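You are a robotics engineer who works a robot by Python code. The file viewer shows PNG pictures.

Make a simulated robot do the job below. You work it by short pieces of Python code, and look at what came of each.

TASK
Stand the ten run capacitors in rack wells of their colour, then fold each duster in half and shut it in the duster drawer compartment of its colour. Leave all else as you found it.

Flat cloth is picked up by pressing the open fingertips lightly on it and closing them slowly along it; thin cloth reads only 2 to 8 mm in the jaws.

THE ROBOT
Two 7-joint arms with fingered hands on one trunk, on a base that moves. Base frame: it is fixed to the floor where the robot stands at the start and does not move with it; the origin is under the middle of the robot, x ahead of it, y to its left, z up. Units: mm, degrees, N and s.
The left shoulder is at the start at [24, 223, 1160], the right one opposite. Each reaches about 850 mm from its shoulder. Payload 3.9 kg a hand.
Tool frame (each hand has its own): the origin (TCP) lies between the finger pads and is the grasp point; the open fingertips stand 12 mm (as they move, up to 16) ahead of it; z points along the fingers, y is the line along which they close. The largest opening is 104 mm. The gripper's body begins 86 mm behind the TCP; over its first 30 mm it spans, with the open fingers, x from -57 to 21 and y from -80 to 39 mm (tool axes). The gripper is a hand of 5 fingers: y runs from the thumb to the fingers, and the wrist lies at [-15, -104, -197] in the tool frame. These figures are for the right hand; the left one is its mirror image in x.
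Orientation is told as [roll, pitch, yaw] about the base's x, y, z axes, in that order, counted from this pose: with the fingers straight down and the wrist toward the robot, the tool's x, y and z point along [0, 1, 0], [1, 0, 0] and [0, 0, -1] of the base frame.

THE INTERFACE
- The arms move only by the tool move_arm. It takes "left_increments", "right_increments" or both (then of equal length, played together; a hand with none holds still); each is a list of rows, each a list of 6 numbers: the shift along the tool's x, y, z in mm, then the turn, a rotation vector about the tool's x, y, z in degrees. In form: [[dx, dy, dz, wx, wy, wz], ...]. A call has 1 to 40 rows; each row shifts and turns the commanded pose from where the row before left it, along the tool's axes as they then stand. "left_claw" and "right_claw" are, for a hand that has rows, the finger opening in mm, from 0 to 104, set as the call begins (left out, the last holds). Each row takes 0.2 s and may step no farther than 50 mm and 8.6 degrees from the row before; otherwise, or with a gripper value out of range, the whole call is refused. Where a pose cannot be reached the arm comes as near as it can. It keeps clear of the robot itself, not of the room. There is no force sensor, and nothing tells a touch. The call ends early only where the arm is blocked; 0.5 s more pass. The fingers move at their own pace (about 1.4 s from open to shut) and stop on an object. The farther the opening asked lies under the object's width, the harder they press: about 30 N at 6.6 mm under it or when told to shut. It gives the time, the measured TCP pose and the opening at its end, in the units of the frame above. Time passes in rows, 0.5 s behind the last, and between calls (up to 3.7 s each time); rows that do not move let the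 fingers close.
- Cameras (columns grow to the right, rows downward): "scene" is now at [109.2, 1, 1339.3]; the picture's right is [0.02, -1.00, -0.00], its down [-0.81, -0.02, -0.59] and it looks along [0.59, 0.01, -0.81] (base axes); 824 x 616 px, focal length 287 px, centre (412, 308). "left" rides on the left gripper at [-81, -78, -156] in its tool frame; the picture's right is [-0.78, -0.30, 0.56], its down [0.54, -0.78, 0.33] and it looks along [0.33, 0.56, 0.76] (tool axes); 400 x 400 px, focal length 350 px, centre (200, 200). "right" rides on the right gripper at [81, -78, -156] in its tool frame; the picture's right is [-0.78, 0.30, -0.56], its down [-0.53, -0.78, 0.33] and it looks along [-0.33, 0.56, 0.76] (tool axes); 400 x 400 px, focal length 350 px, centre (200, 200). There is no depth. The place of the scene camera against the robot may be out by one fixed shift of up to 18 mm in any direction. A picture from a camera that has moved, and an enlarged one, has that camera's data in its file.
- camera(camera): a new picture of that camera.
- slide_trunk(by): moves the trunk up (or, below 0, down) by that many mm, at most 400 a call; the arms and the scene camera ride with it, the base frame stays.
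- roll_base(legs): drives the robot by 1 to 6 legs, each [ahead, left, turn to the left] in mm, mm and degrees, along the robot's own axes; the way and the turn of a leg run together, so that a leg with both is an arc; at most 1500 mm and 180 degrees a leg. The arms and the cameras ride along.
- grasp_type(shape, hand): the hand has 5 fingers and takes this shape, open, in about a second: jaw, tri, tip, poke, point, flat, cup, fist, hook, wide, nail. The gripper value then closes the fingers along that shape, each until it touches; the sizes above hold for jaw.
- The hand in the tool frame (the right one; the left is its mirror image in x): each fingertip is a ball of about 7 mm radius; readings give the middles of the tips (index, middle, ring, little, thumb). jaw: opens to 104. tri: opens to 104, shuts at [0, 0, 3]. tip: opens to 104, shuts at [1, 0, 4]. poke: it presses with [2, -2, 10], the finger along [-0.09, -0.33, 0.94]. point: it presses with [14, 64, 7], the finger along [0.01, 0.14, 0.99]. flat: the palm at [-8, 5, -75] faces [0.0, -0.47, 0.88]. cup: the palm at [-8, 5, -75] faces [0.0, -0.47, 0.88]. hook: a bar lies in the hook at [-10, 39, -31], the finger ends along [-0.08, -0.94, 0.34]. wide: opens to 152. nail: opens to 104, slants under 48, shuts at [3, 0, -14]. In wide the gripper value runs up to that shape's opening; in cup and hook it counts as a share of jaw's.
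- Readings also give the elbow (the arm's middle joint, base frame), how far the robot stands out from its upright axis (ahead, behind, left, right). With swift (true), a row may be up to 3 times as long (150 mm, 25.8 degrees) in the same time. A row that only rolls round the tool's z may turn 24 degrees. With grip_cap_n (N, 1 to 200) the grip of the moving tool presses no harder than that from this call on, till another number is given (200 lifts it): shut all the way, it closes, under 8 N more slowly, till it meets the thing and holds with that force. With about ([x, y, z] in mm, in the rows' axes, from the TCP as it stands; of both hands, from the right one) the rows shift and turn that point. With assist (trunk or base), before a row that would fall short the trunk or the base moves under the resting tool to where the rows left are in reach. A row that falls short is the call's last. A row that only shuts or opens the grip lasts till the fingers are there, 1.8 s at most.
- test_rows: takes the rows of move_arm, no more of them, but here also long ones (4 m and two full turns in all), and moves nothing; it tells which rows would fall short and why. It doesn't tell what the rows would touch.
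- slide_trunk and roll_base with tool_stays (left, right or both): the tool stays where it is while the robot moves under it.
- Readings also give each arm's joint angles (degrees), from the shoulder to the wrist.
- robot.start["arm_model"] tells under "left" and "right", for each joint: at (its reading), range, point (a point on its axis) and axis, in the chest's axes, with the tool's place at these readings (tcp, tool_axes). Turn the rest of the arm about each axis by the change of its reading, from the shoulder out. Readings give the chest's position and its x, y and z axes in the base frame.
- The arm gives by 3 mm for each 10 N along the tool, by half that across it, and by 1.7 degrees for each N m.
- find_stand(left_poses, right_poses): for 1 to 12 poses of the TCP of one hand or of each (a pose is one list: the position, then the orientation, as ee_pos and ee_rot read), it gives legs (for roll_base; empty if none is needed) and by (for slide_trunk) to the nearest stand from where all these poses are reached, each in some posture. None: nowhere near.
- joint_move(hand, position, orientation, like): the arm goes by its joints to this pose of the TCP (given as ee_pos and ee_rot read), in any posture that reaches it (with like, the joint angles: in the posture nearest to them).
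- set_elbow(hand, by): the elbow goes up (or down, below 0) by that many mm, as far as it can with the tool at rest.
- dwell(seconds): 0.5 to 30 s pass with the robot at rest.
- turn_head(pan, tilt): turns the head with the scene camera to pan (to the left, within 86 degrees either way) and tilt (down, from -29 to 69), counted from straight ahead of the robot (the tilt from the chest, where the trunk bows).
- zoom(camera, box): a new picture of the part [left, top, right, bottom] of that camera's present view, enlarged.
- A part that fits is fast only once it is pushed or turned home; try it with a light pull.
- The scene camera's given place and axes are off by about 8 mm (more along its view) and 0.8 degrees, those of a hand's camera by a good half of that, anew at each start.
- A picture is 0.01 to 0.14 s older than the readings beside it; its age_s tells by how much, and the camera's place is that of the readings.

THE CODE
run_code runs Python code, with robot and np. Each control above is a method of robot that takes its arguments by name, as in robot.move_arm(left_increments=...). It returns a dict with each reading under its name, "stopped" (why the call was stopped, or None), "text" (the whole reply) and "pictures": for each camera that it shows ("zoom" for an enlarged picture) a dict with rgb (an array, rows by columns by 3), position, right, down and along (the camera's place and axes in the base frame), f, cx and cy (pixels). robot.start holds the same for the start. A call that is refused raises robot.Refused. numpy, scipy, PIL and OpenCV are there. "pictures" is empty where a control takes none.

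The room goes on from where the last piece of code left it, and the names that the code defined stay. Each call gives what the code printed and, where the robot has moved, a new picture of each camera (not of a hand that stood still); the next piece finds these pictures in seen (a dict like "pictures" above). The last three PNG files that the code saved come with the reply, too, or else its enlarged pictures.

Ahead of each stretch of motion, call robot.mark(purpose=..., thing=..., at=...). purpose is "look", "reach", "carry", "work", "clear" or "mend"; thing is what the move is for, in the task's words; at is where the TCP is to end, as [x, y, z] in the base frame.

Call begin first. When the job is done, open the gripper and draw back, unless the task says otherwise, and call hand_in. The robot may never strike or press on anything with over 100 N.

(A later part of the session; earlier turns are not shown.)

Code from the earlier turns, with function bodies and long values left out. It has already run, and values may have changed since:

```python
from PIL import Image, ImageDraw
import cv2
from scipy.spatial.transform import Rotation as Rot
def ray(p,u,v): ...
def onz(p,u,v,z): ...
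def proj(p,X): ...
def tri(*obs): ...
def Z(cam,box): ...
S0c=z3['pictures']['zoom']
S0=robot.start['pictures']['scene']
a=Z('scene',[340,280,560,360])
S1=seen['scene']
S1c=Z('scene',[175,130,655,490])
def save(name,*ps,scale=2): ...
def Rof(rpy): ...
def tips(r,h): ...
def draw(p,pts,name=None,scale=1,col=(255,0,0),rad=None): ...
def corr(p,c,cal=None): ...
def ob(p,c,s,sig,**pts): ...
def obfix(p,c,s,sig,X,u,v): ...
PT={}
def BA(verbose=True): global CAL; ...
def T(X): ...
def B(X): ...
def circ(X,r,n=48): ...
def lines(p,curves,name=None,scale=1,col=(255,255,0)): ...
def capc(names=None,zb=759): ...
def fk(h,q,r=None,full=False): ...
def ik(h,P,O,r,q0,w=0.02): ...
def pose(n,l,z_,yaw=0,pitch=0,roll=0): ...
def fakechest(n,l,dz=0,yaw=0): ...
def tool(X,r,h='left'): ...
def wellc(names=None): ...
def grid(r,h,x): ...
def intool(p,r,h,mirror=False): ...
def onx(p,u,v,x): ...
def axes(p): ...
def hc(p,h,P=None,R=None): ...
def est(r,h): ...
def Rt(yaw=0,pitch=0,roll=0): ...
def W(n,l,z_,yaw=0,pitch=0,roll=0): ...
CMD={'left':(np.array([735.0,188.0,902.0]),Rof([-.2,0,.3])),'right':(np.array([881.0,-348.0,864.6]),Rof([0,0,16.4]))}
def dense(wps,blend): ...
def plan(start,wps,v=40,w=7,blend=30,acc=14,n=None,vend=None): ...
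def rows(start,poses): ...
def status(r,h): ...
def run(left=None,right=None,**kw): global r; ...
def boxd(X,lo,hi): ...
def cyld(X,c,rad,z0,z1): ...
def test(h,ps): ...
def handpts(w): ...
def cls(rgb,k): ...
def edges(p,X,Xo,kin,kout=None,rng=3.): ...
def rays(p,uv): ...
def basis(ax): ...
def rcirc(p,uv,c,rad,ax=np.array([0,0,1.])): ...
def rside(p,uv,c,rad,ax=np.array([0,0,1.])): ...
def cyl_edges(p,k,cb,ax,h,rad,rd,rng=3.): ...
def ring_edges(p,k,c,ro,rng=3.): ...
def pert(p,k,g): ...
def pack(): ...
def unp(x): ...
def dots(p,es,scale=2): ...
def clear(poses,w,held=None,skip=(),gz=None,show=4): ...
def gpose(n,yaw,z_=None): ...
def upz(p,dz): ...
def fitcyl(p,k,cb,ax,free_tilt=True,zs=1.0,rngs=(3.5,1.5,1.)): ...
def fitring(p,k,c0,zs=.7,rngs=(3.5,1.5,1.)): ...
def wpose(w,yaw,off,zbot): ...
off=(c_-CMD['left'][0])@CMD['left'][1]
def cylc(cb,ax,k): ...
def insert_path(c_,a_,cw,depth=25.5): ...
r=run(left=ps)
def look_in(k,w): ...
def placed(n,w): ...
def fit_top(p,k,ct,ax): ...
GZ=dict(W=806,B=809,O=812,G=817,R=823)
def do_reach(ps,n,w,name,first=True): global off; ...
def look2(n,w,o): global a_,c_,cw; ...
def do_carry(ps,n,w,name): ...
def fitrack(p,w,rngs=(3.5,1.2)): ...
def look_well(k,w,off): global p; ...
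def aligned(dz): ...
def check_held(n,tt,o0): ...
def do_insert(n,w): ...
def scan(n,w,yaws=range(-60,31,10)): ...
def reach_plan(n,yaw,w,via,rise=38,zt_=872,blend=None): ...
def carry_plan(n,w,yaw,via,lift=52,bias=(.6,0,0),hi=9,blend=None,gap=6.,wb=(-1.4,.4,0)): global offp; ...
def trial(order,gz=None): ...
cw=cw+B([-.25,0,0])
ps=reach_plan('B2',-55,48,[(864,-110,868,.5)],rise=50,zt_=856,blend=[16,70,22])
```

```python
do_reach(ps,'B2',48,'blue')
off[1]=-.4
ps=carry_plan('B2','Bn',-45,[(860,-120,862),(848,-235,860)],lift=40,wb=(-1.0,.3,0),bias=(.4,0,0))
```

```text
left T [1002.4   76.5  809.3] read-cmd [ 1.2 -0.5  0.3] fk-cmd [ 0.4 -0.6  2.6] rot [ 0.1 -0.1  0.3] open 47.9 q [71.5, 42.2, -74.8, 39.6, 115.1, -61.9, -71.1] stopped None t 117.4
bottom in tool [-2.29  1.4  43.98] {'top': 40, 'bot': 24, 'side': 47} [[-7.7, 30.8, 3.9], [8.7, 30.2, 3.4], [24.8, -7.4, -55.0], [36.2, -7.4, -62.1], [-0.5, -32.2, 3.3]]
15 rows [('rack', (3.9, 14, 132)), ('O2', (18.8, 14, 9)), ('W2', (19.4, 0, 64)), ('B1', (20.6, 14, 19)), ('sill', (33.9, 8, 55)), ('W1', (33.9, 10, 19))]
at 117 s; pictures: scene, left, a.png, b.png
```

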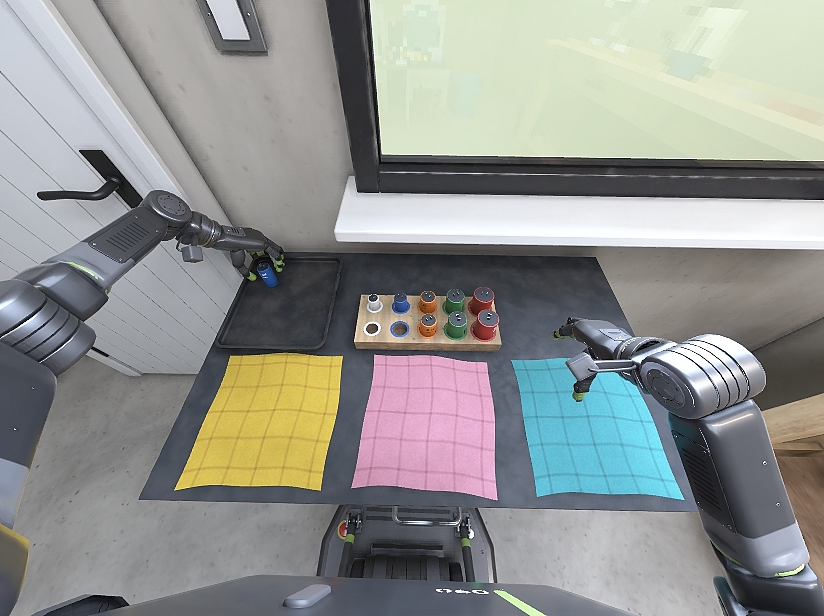

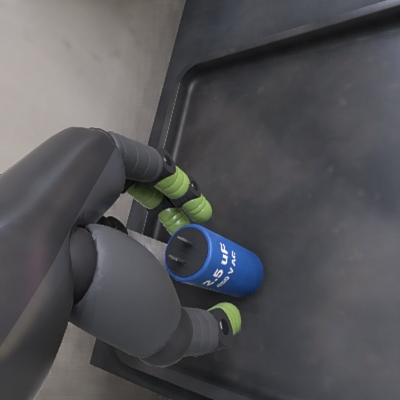

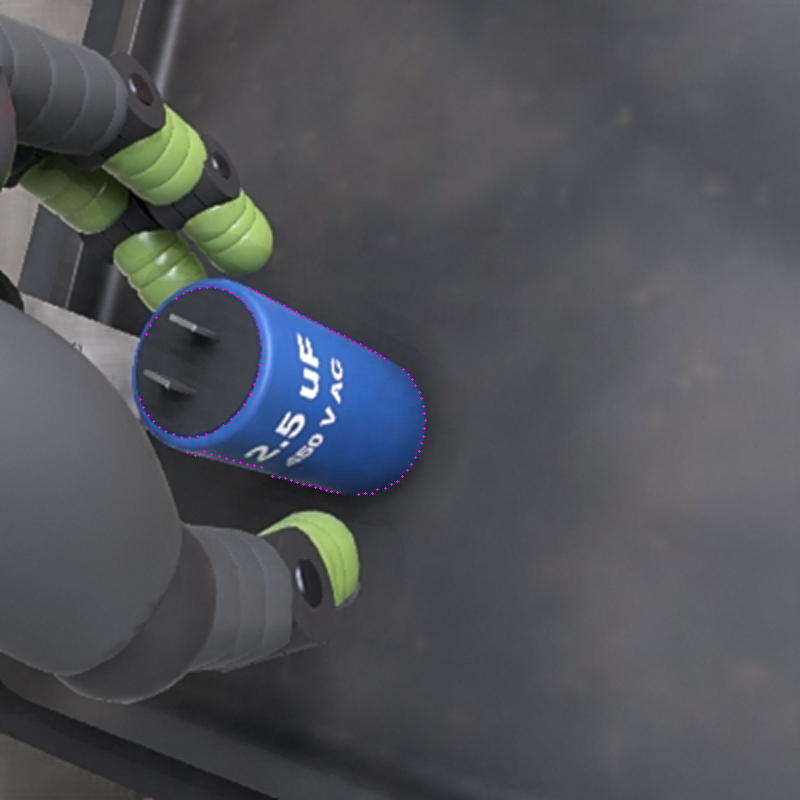

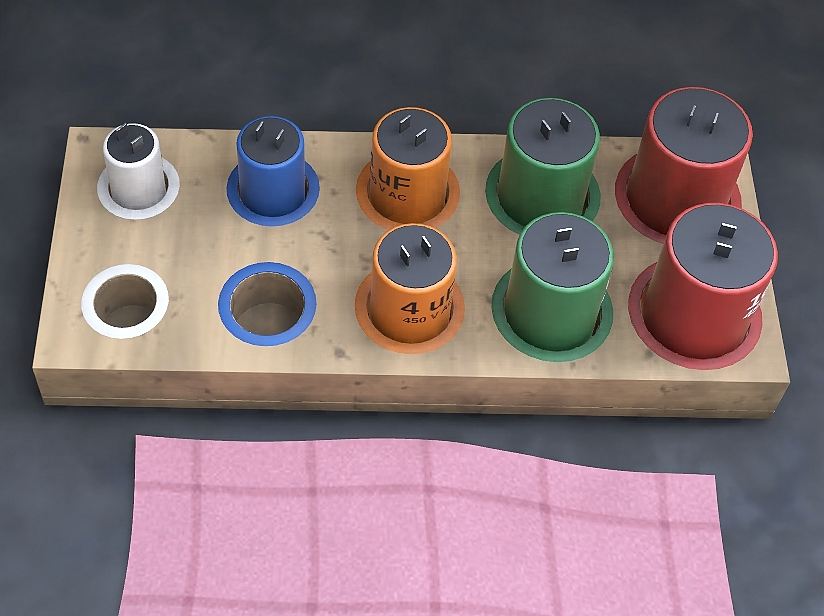

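```python
do_carry(ps,'B2','Bn','blue')
```

```text
left T [ 857.3 -267.3  844.4] read-cmd [ 2.1 -0.3  1.5] fk-cmd [-0.1 -0.8  1.4] rot [ 0.2 -0.2  0.1] open 22.6 q [76.3, 35.4, -91.4, 107.8, 52.1, -52.2, 36.9] stopped None t 122.3
[[-8.9, 18.9, 3.5], [8.6, 15.8, 3.2], [24.9, -4.8, -64.9], [36.9, -5.4, -70.1], [-1.5, -19.2, 3.2]]
held bottom (tool) [-2.3  -0.06 44.38] tilt deg (n,l) [ 1.15 -0.29] {'top': 38, 'bot': 22, 'side': 24}
well-model [-1.41  0.69 -0.91] 161 well-bottom [-0.36  0.91 -6.52]
scene: tilt [ 1.25 -0.37] well-bottom [-0.82  0.96 -5.64] {'top': 29, 'bot': 24, 'side': 20} 29
at 122 s; pictures: scene, left, a.png, b.png
```

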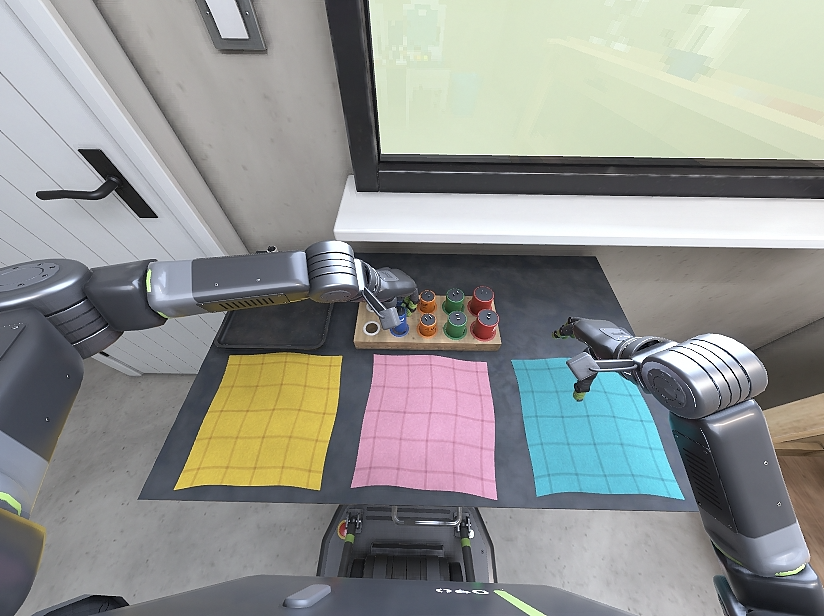

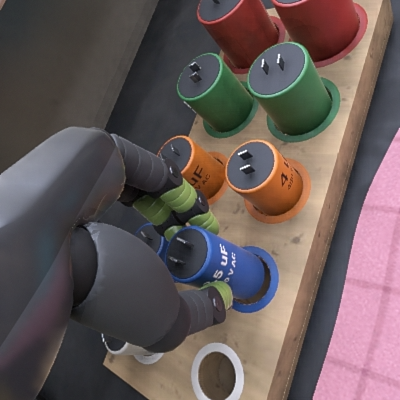

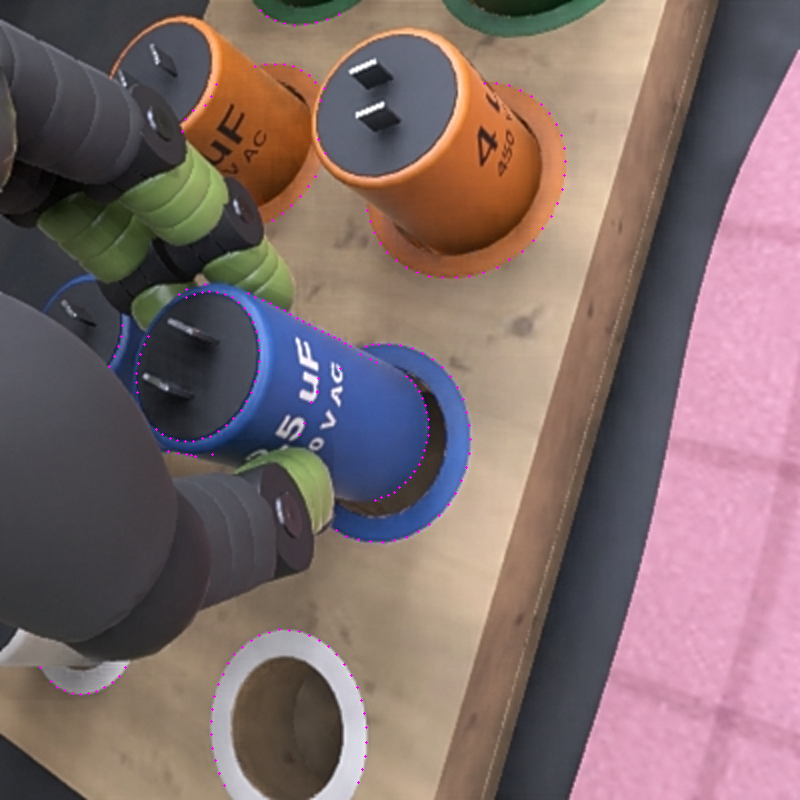

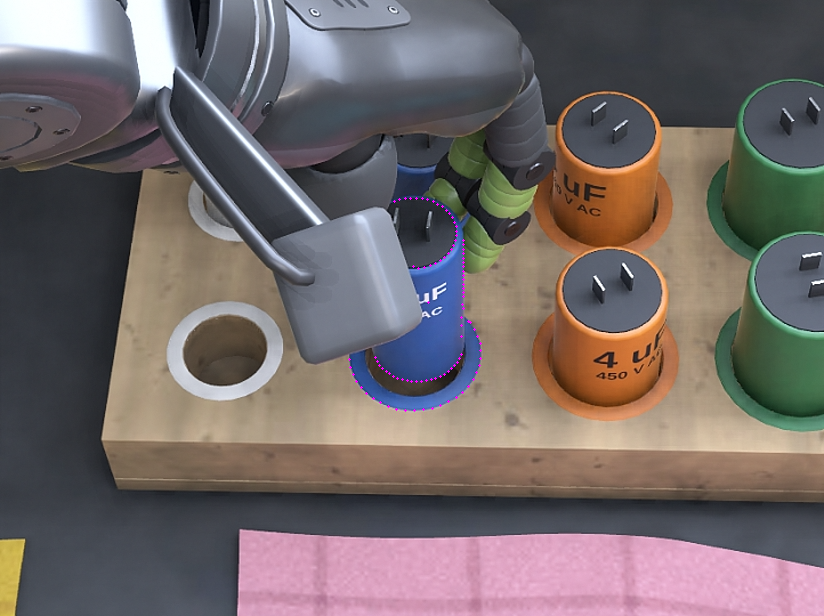

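```python
cw=cw+B([-.2,0,0])
ok=do_insert('B2','Bn')
GZ['W']=807
ps=reach_plan('W2',-5,44,[(872,-105,866,.25),(985,10,860,.7)],rise=50,zt_=852,blend=[16,60,60,22]);test('left',ps)
```

```text
[('rack', (9.2, 7, 31)), ('B1', (11.7, 7, 16)), ('O2', (12.8, 7, 6)), ('O1', (28.7, 7, 15))]
left T [ 854.2 -266.6  827.8] read-cmd [ 0.4 -0.8  0.4] fk-cmd [-0.9 -0.6  0.9] rot [0.  0.  0.1] open 22.5 q [73.9, 35.8, -91.8, 107.8, 48.3, -50.5, 37.8] stopped None t 123.8
top moved in hand [-0.41 -0.17  0.17] 37 dz 0.4 ok True
left T [ 853.7 -267.8  814.6] read-cmd [-0.1 -1.9  2. ] fk-cmd [-0.6 -1.4  2.4] rot [-0.  -0.1  0.1] open 22.5 q [72.3, 35.4, -92.1, 106.6, 46.7, -49.3, 37.9] stopped None t 124.7
top moved in hand [-0.41 -0.17  0.16] 39 dz 2.0 ok True
16 rows [('B2', (4.5, 0, 7)), ('rack', (9.0, 0, 31)), ('W2', (9.0, 15, 7)), ('B1', (10.2, 0, 17)), ('O2', (10.8, 0, 6)), ('wall', (23.1, 13, 50))]
every row is in reach
left fingertips at the last pose, as now bent (base frame): [[1024.0, 367.0, 803.0], [1019.0, 384.0, 803.0], [995.0, 396.0, 872.0], [990.0, 407.0, 877.0], [984.0, 367.0, 804.0]]
at 125 s; pictures: scene, left, c.png
```

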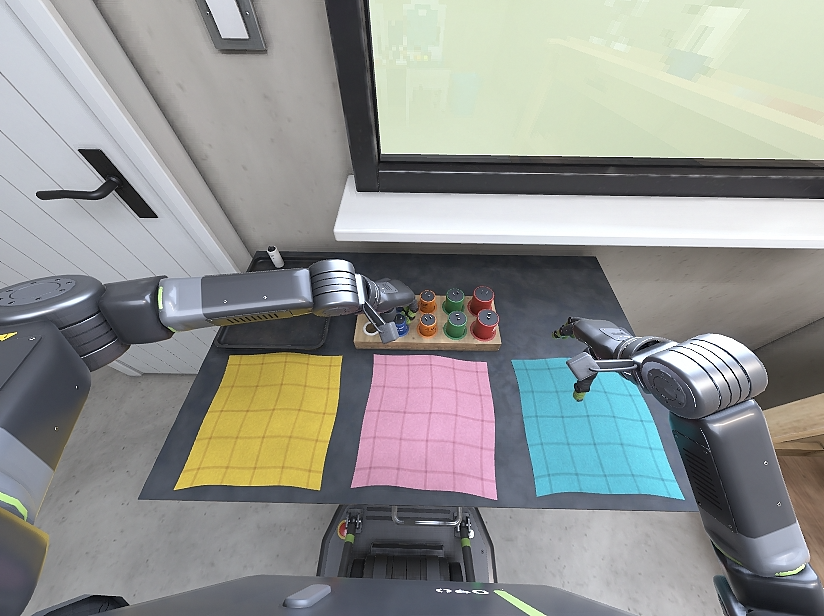

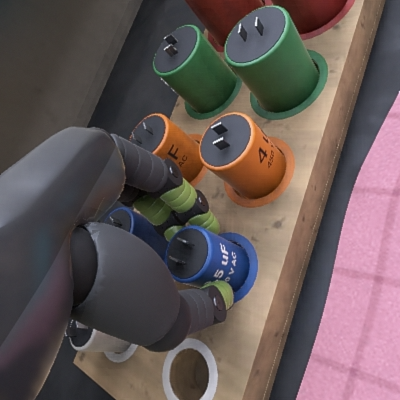

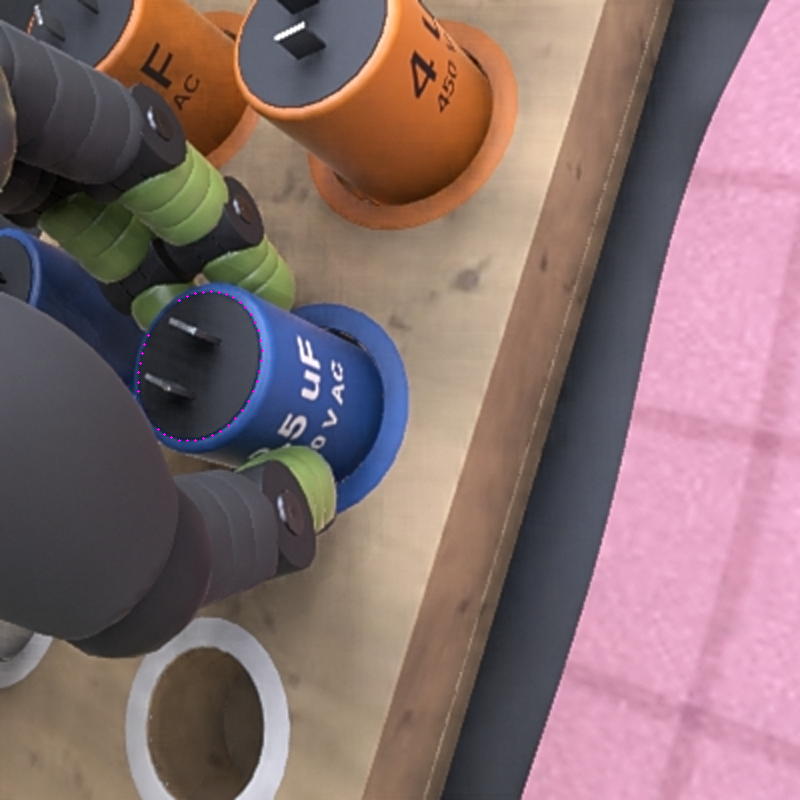

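```python
do_reach(ps,'W2',44,'white')
off[1]=-.6
ps=carry_plan('W2','Wn',-45,[(985,10,856,.3),(862,-125,860,.85)],lift=36,wb=(-1.2,.4,0),bias=(.8,0,0))
```

```text
left T [1069.1   74.   807.5] read-cmd [ 2.  -2.2  0.5] fk-cmd [ 0.6 -2.2  1.3] rot [-0.2 -0.2 -0.2] open 43.3 q [74.4, 39.9, -84.1, 48.0, 81.1, -39.0, 4.1] stopped None t 130.1
bottom in tool [-0.35 -0.24 41.8 ] {'top': 41, 'bot': 23, 'side': 47} [[-8.6, 28.7, 4.0], [9.3, 29.9, 3.6], [25.0, -6.8, -55.5], [35.8, -7.9, -61.7], [-0.4, -30.0, 3.5]]
15 rows [('rack', (3.9, 14, 132)), ('B2', (21.2, 14, 9)), ('wall', (23.1, 0, 50)), ('W1', (26.6, 14, 19)), ('sill', (33.0, 8, 40)), ('B1', (41.3, 14, 17))]
at 130 s; pictures: scene, left, a.png, b.png
```

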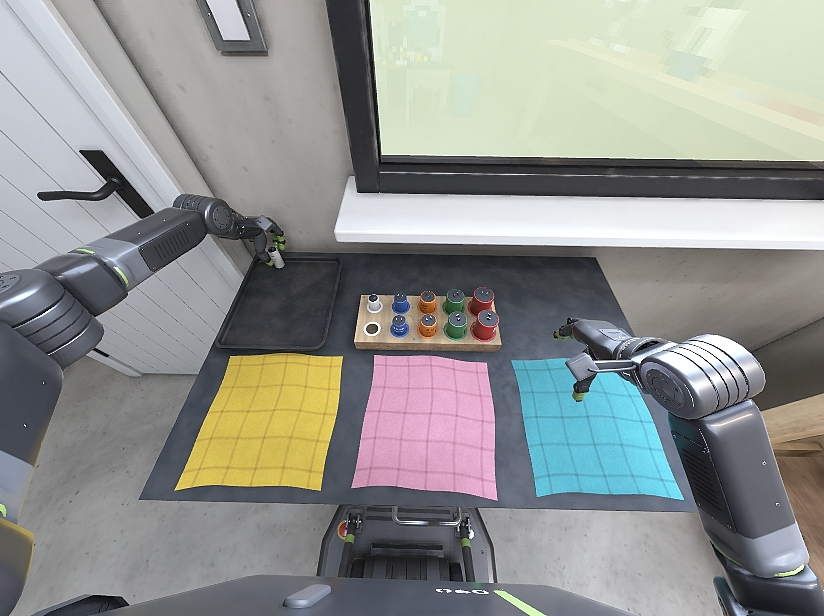

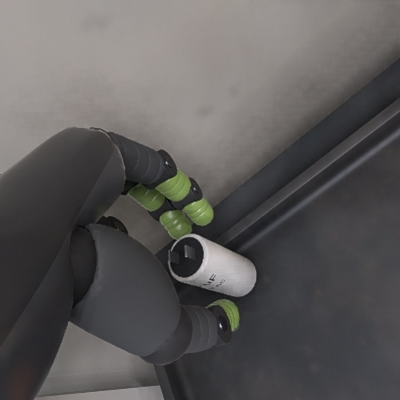

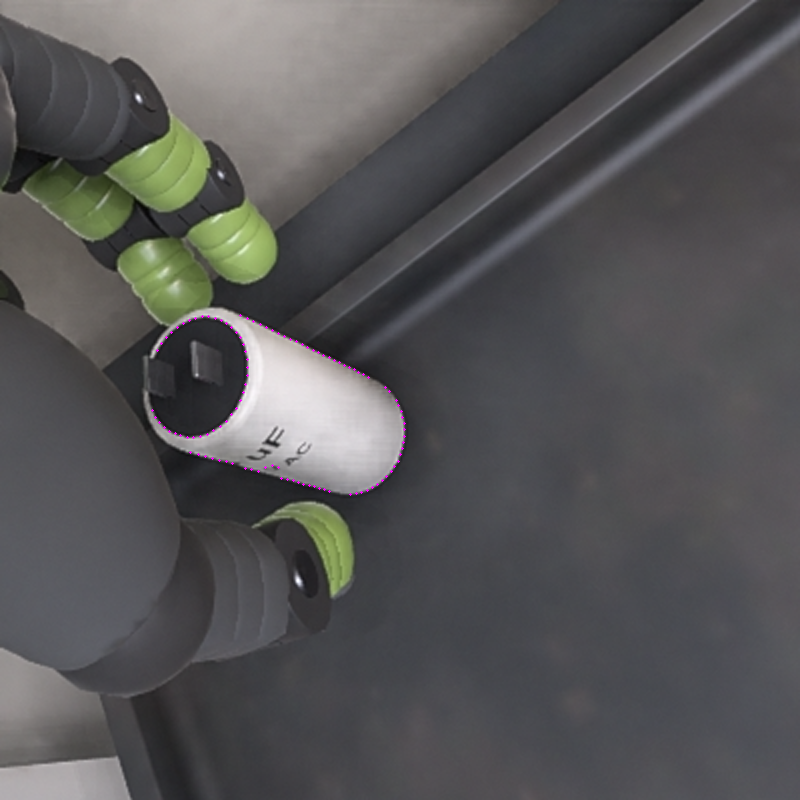

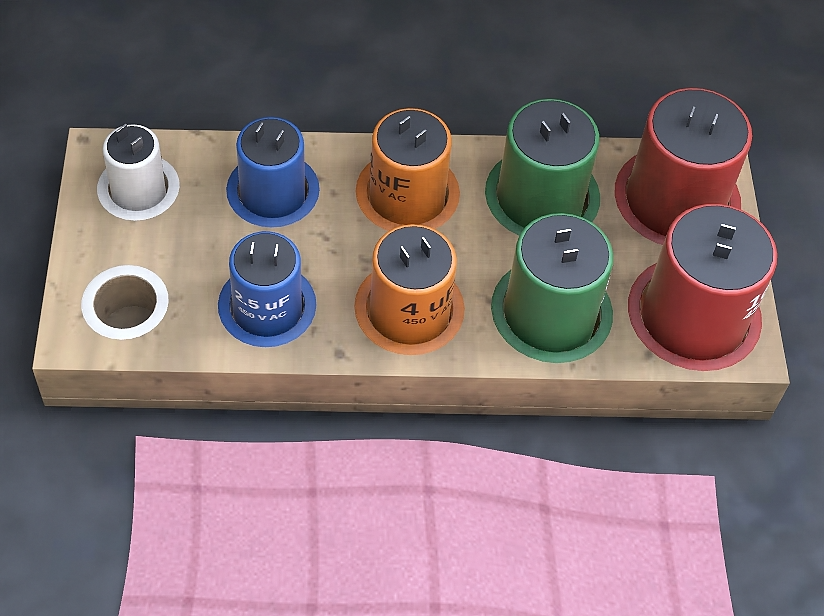

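```python
DY=corr(Z('scene',[140,335,370,507]),'scene');DP=corr(Z('scene',[310,340,540,512]),'scene');DC=corr(Z('scene',[485,345,715,517]),'scene');DH=corr(Z('scene',[360,480,500,585]),'scene')
do_carry(ps,'W2','Wn','white')
```

```text
left T [ 853.6 -207.7  841.7] read-cmd [ 1.  -1.2  1. ] fk-cmd [-1.  -0.7  2.1] rot [ 0.   0.1 -0.1] open 18.1 q [76.0, 45.2, -91.6, 110.7, 56.7, -48.1, 29.4] stopped None t 135.0
[[-9.2, 15.8, 3.8], [9.2, 13.6, 4.0], [24.3, -5.1, -65.8], [37.3, -5.6, -71.0], [-0.6, -18.7, 2.3]]
held bottom (tool) [ 0.37  0.12 41.81] tilt deg (n,l) [-0.21 -1.2 ] {'top': 44, 'bot': 24, 'side': 22}
well-model [-0.41  0.63 -0.66] 110 well-bottom [ 0.34  0.79 -6.65]
scene: tilt [-0.14 -1.24] well-bottom [-0.17  0.43 -6.04] {'top': 40, 'bot': 24, 'side': 25} 35
at 135 s; pictures: scene, left, a.png, b.png
```

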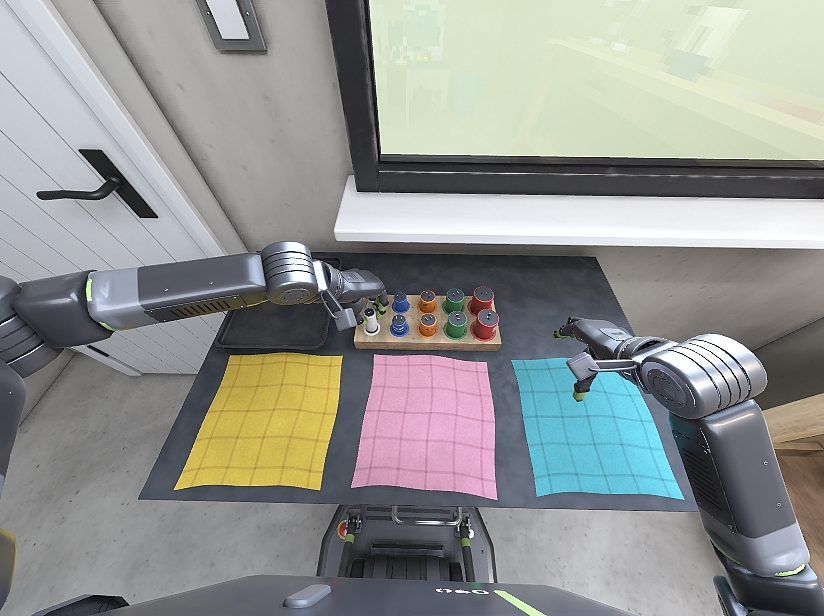

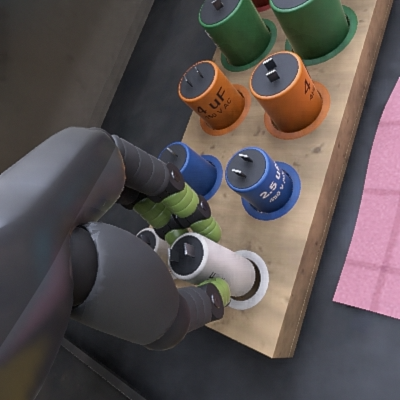

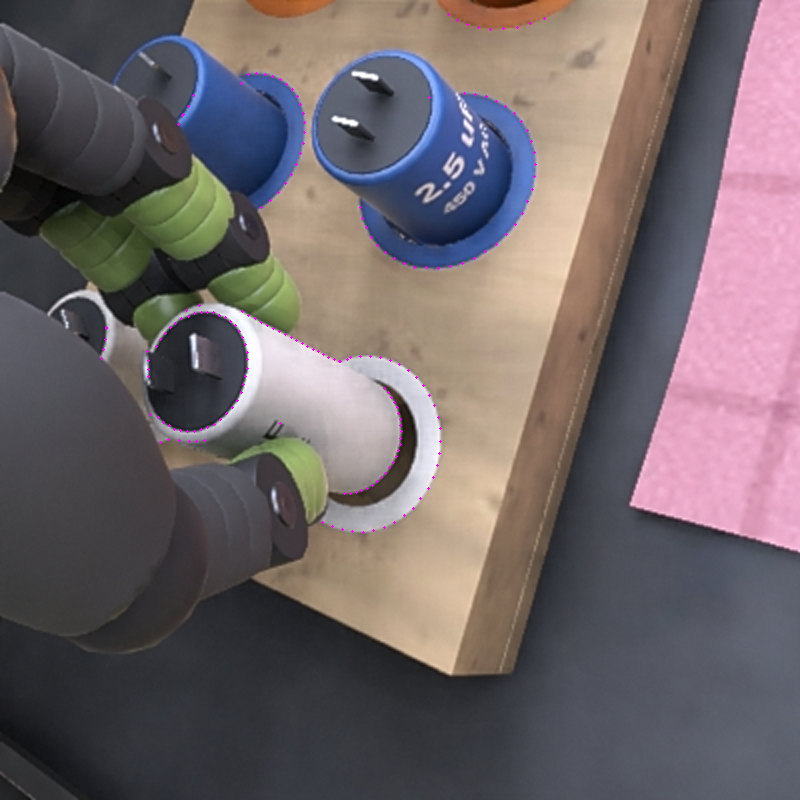

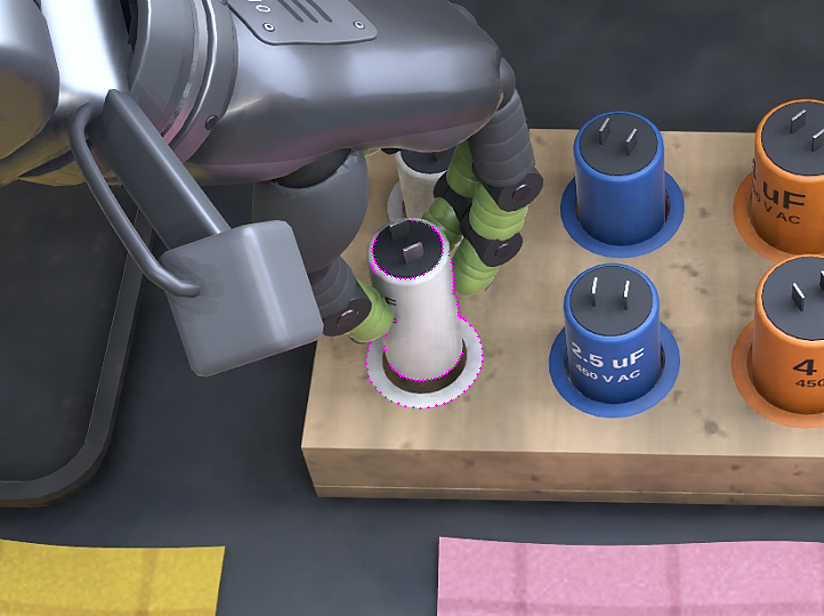

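```python
cw=cw+B([-.25,-.15,0])
ok=do_insert('W2','Wn')
def ortho(p,n0,n1,l0,l1,z_,s=2.,gridstep=50):
    nn,ll=np.meshgrid(np.arange(n1,n0,-1/s),np.arange(l1,l0,-1/s),indexing='ij')
    uv=proj(p,B(np.stack([nn,ll,0*nn+z_],-1).reshape(-1,3))).reshape(*nn.shape,2)-.5
    im=cv2.remap(p['rgb'],uv[...,0].astype(np.float32),uv[...,1].astype(np.float32),cv2.INTER_CUBIC)
    if gridstep:
        for n in range(int(np.ceil(n0/gridstep))*gridstep,int(n1)+1,gridstep):
            y=int((n1-n)*s);cv2.line(im,(0,y),(12,y),(255,255,255),1);cv2.putText(im,str(n),(14,y+4),0,.4,(255,255,255),1)
        for l in range(int(np.ceil(l0/gridstep))*gridstep,int(l1)+1,gridstep):
            x_=int((l1-l)*s);cv2.line(im,(x_,0),(x_,12),(255,255,255),1);cv2.putText(im,str(l),(x_-14,24),0,.4,(255,255,255),1)
    return im
ZT=759.0
Image.fromarray(np.hstack([ortho(DY,490,850,-170,170,ZT+2,1.6),ortho(DP,490,850,-490,-150,ZT+2,1.6),ortho(DC,490,850,-840,-480,ZT+2,1.6)])).save('a.png')
Image.fromarray(DH['rgb']).save('b.png')
def cmask(rgb,k):
    h=cv2.cvtColor(rgb,cv2.COLOR_RGB2HSV).astype(int);H_,S_,V_=h[...,0]*2,h[...,1]/255,h[...,2]/255
    return {'y':(H_>38)&(H_<62)&(S_>.4)&(V_>.35),'p':(H_>295)&(H_<350)&(S_>.12)&(V_>.4),'c':(H_>170)&(H_<200)&(S_>.35)&(V_>.35)}[k]
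def outline(p,k,z_):
    m=cv2.morphologyEx(cmask(p['rgb'],k).astype(np.uint8),cv2.MORPH_OPEN,np.ones((2,2)));cs,_=cv2.findContours(m,cv2.RETR_EXTERNAL,cv2.CHAIN_APPROX_NONE);c=max(cs,key=cv2.contourArea)[:,0]+.5
    o,d=rays(p,c);X=T(o+d*((z_-o[2])/d[:,2])[:,None])[:,:2]
    cor={n:X[np.argmax(X@v)] for n,v in dict(NL=(-1,1),NR=(-1,-1),FL=(1,1),FR=(1,-1)).items()}
    return X,cor,cv2.contourArea(X.astype(np.float32))
CL={}
for k,p_ in dict(y=DY,p=DP,c=DC).items():
    CL[k]=outline(p_,k,ZT+2);print(k,CL[k][1],CL[k][2]**.5)
```

```text
[('rack', (6.8, 7, 19)), ('W1', (14.1, 7, 64)), ('B2', (15.4, 7, 6)), ('B1', (31.7, 7, 15))]
left T [ 853.4 -207.3  824.8] read-cmd [ 0.5 -2.2 -0.2] fk-cmd [-1.4 -1.   1.6] rot [ 0.1 -0.1 -0.1] open 18.1 q [73.7, 45.5, -91.8, 109.4, 55.6, -45.2, 28.7] stopped None t 136.5
top moved in hand [ 0.49  0.06 -0.52] 42 dz -0.2 ok True
left T [ 853.9 -205.4  810.4] read-cmd [ 1.  -0.4  0.2] fk-cmd [-0.6 -0.4  2.3] rot [ 0.  -0.1 -0.1] open 18.1 q [72.0, 45.1, -92.1, 108.1, 53.9, -43.8, 28.7] stopped None t 137.6
top moved in hand [ 0.64  0.23 -0.38] 34 dz 0.2 ok True
y {'NL': array([539.42,  98.98]), 'NR': array([ 546.98, -149.03]), 'FL': array([790.48, 103.99]), 'FR': array([ 798.41, -143.93])} 248.51255861866395
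p {'NL': array([ 552.37, -201.85]), 'NR': array([ 543.16, -450.82]), 'FL': array([ 805.03, -214.68]), 'FR': array([ 794.71, -462.64])} 249.16650328212765
c {'NL': array([ 550.09, -518.36]), 'NR': array([ 553.31, -767.14]), 'FL': array([ 801.37, -518.02]), 'FR': array([ 762.47, -769.55])} 236.88864920634117
at 138 s; pictures: scene, left, c.png, a.png, b.png
```

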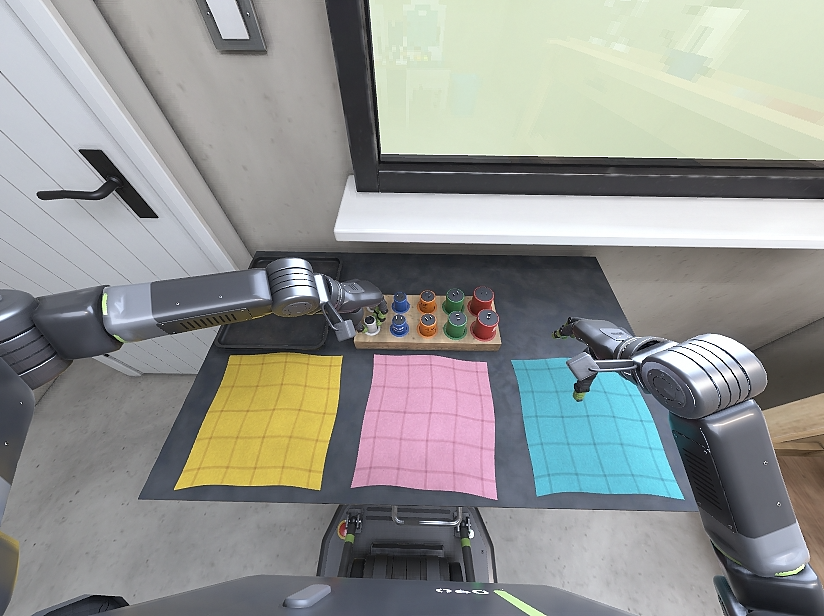

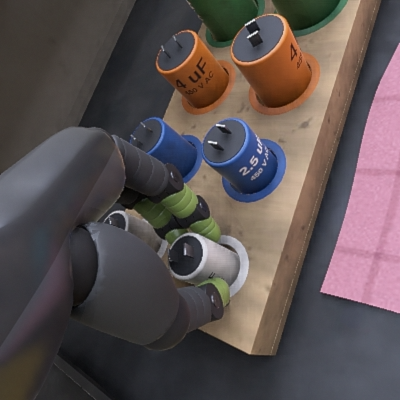

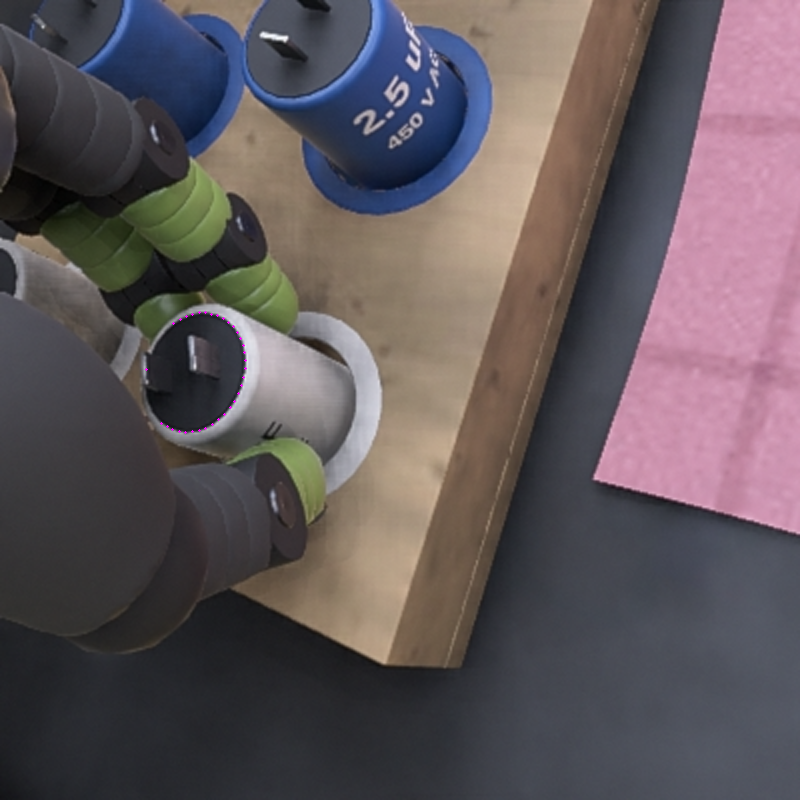

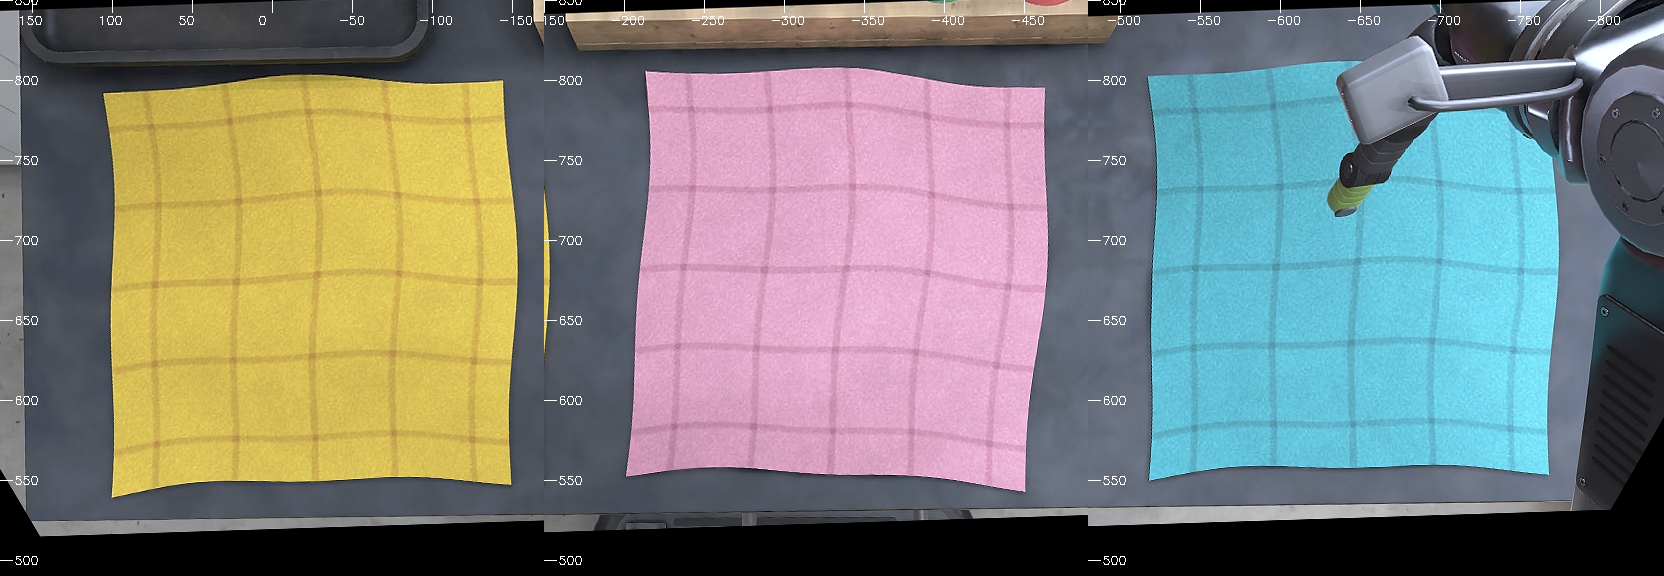

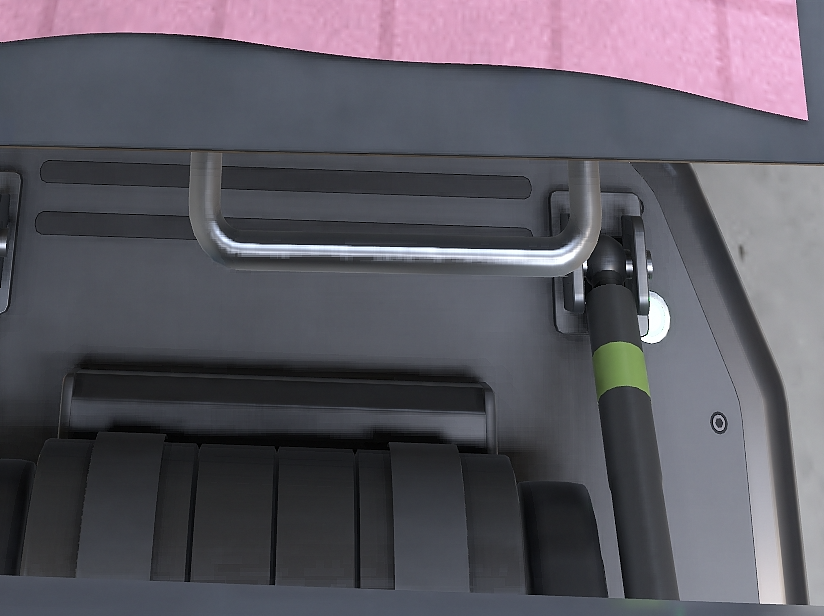

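```python
s1c=corr(S1c,'scene');s0e=corr(a,'scene') if isinstance(a,dict) else None;s0c=corr(S0c,'scene')
print(type(a))
for n,obs in dict(barL=[(DH,222,252),(s1c,392,512),(s0c,412,404)],barR=[(DH,570,258),(s1c,473,513),(s0c,493,385)],postL=[(s1c,386,484),(s0c,396,382)],frontBL=[(s1c,185,491),(s0c,182,446)]).items():
    X,e=tri(*obs);print(n,T(X),e)
im=ortho(s1c,400,640,-850,200,700,1.5);im2=ortho(DH,440,560,-430,-230,690,4)
Image.fromarray(im).save('a.png');Image.fromarray(im2).save('b.png')
for u,v in [(0,145),(400,154),(820,162)]: print(T(onz(DH,u,v,ZT)))
print(T(onz(DY,15,0,ZT)))
Image.fromarray(cv2.resize(S1c['rgb'][440:560,100:760],None,fx=2.4,fy=2.4,interpolation=cv2.INTER_CUBIC)).save('c.png')
```

```text
<class 'dict'>
barL [ 506.53 -282.51  688.74] [1.5, 2.1, 0.7]
barR [ 508.22 -387.7   689.53] [1.7, 1.7, 0.3]
postL [ 541.86 -274.53  688.34] [0.8, 0.8]
frontBL [531.56  -5.41 663.9 ] [1.5, 1.5]
[ 529.78 -218.59  759.  ]
[ 531.31 -333.03  759.  ]
[ 533.25 -452.91  759.  ]
[839.07 328.73 759.  ]
at 138 s; pictures: a.png, b.png, c.png
```

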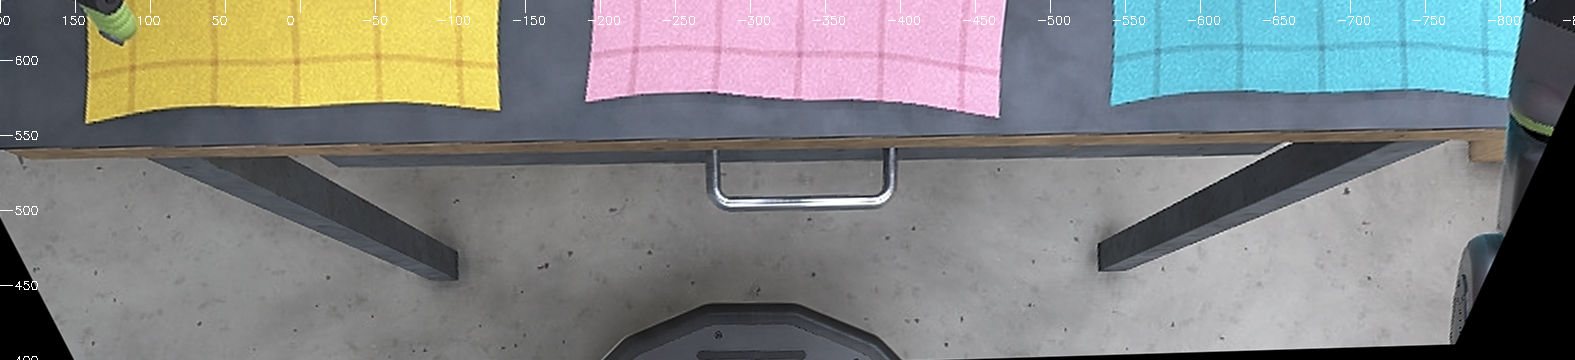

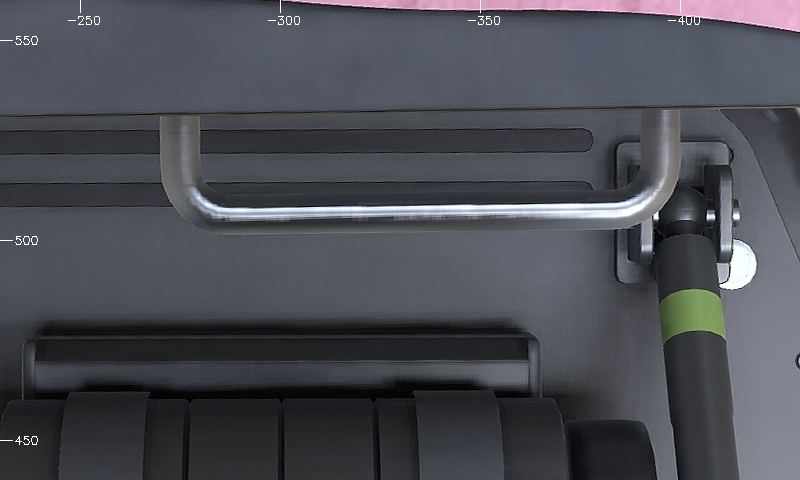

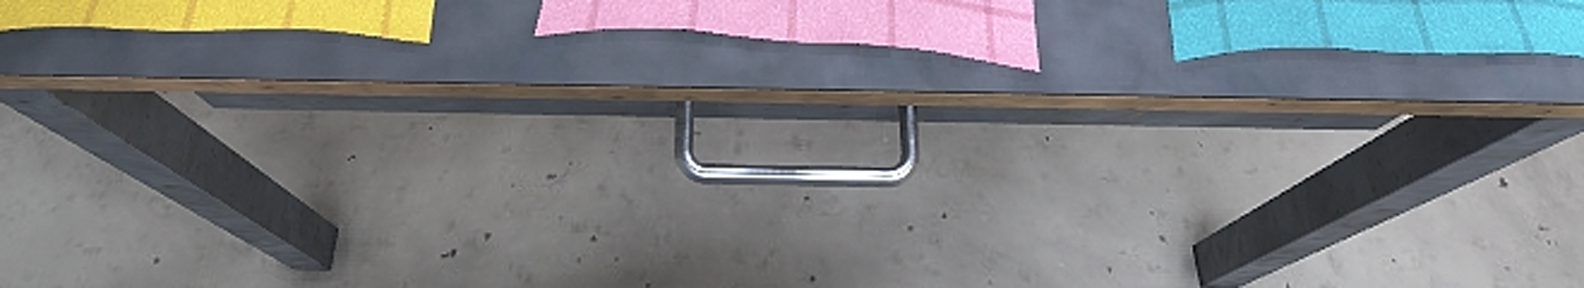

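```python
TH=17.15;RT=Rot.from_euler('z',TH,degrees=True).as_matrix()
old=Rot.from_euler('z',16.3,degrees=True).as_matrix()
print('bar',T(old@[507.4,-335.1,689.1]),'edge',T(old@[531.3,-333,759]),'base',T([*r['robot x, y, heading'][:2],0]),'rack',T(PT['rNL']),T(PT['rNR']))
for k,p_ in dict(y=DY,p=DP,c=DC).items():
    CL[k]=outline(p_,k,ZT+2);print(k,CL[k][1])
print('bench',T(onz(corr(S0,'scene'),609,316,0)),T(onz(corr(S1,'scene'),800,420,0)), [T(onz(corr(S0,'scene'),u,v,900)) for u,v in [(699,163),(824,240)]])
def chain(h,poses,ch,q0):
    q=q0
    for P,R in poses:
        q,e=ik(h,P,R,ch,q);_,_,pts=fk(h,q,ch,True);C=np.array(ch['chest axes']).T
        print('  ',T(P).round(0),q.round(0),'err',round(e,1),'elbow',(T(pts[3])-T(ch['chest position'])*[1,1,0]).round(0),'wrist',(T(pts[5])-T(ch['chest position'])*[1,1,0]).round(0))
    return q
for nb,lb in [(60,-110),(0,-110)]:
    print(nb,lb);chain('right',[W(n,-342,689,0,-47) for n in (470,502,400,300,200)],fakechest(nb,lb),r['right_joint angles'])
```

```text
bar [ 502.37 -342.59  689.1 ] edge [ 526.3  -340.85  759.  ] base [ 392.79 -307.18    0.  ] rack [ 819.25 -182.16  789.57] [ 818.98 -504.8   789.53]
y {'NL': array([540.83,  90.97]), 'NR': array([ 544.71, -157.13]), 'FL': array([791.94,  92.25]), 'FR': array([ 796.18, -155.76])}
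p {'NL': array([ 549.31, -210.03]), 'NR': array([ 536.41, -458.82]), 'FL': array([ 801.76, -226.6 ]), 'FR': array([ 787.76, -474.38])}
c {'NL': array([ 541.95, -526.84]), 'NR': array([ 541.87, -775.26]), 'FL': array([ 793.59, -529.85]), 'FR': array([ 750.97, -780.77])}
bench [  692.87 -1366.45     0.  ] [  727.34 -2069.52     0.  ] [array([  709.72, -1100.85,   900.  ]), array([  357.2 , -1097.15,   900.  ])]
60 -110
   [ 470. -342.  689.] [-21.   5.   0.  98.   7.  11.  -3.] err 0.0 elbow [ -77. -248.  852.] wrist [ 207. -247.  747.]
   [ 502. -342.  689.] [-16.   4.  -0.  94.   7.   9.  -3.] err 0.0 elbow [ -48. -248.  843.] wrist [ 239. -247.  747.]
   [ 400. -342.  689.] [-33.   5.   0. 103.   7.  16.  -2.] err 0.0 elbow [-135. -249.  881.] wrist [ 137. -247.  747.]
   [ 300. -342.  689.] [-48.   5.   0. 106.   7.  29.  -2.] err 0.0 elbow [-201. -251.  935.] wrist [  37. -247.  747.]
   [ 200. -342.  689.] [-60.   5.   0. 103.   6.  44.  -2.] err 0.0 elbow [-243. -251.  991.] wrist [ -63. -247.  747.]
0 -110
   [ 470. -342.  689.] [-11.   4.  -0.  91.   7.   7.  -2.] err 0.0 elbow [ -22. -247.  837.] wrist [ 267. -247.  747.]
   [ 502. -342.  689.] [-6.  4. -1. 86.  7.  7. -2.] err 0.0 elbow [   8. -247.  833.] wrist [ 299. -247.  747.]
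   [ 400. -342.  689.] [-23.   4.   0.  99.   7.  11.  -2.] err 0.0 elbow [ -86. -248.  856.] wrist [ 197. -247.  747.]
   [ 300. -342.  689.] [-39.   5.   1. 105.   6.  21.  -2.] err 0.0 elbow [-164. -249.  901.] wrist [  97. -247.  747.]
   [ 200. -342.  689.] [-53.   5.   0. 105.   6.  34.  -1.] err 0.0 elbow [-220. -250.  958.] wrist [  -3. -247.  747.]
at 138 s; pictures: none, as the robot has not moved
```

```python
P,R=CMD['left'];e=W(770,-70,885,-60)
ps=plan(CMD['left'],[upz(CMD['left'],52),e],blend=18,v=42,acc=14);print(len(ps))
robot.mark(purpose='clear',thing='white run capacitor',at=e[0].round().tolist())
run(left=[CMD['left']]+ps,left_claw=44)
RK=corr(Z('scene',[348,270,508,390]),'scene');Image.fromarray(RK['rgb']).save('a.png')
def basepose(r):
    C=np.array(r['chest axes']).T;h=np.degrees(np.arctan2(C[1,0],C[0,0]));hb=r['robot x, y, heading']
    return np.array(hb[:2]),hb[2]
def leg_to(n,l,head=0):
    b,h=basepose(r);d=B([n,l,0])[:2]-b;dth=TH+head-h;a_=np.radians(-(h+dth/2));c__,s__=np.cos(a_),np.sin(a_)
    k=1/np.sinc(np.radians(dth)/2/np.pi)
    return [round(float(k*(c__*d[0]-s__*d[1])),1),round(float(k*(s__*d[0]+c__*d[1])),1),round(float(dth),2)]
def resync(h,verbose=True):
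    "commanded pose after a base or trunk move, from test_rows and readings"
    P,R,Pf,Rf=est(r,h);CMD[h]=((P+Pf+FKB[h])/2,Rot.from_matrix([R,R]).mean().as_matrix())
    if verbose: status(r,h)
FKB={'left':B([.6,0,-1.5]),'right':B([.8,0,0])}
def roll(n,l,head=0,**kw):
    global r
    lg=leg_to(n,l,head);t0=r['time_s'];r=robot.roll_base(legs=[lg],**kw)
    print('leg',lg,'base',T([*r['robot x, y, heading'][:2],0]),r['robot x, y, heading'][2]-TH,'took',round(r['time_s']-t0,1),r['stopped'])
    for h in ('left','right'): resync(h)
robot.mark(purpose='reach',thing='duster drawer',at=B([502,-342,689]).round().tolist())
roll(40,-120)
```

```text
8
left T [770.9 -72.4 884.2] read-cmd [ 0.9 -2.4 -0.8] fk-cmd [-0.9 -2.2  0.7] rot [ 0.2 -0.2  0.1] open 43.0 q [79.1, 76.8, -90.3, 122.7, 90.4, -44.4, -17.7] stopped None t 141.2
leg [-353.7, 185.5, 0.55] base [  42.26 -111.63    0.  ] -0.34999999999999787 took 2.6 None
left T [420.4 119.5 885.2] read-cmd [ 0.1 -0.5  0.7] fk-cmd [-0.7  0.5  0.8] rot [ 0.  0. -0.] open 43.0 q [79.1, 76.7, -90.3, 122.6, 90.4, -44.4, -17.7] stopped None t 143.8
right T [ 392.2 -401.1  864.6] read-cmd [-0.7 -0.4  0.1] fk-cmd [-0.1  0.4 -0.1] rot [ 0. -0. -0.] open 103.5 q [-1.6, 35.1, 3.9, 139.7, 28.5, -93.5, 23.8] stopped None t 143.8
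at 144 s; pictures: scene, right, left, a.png
```

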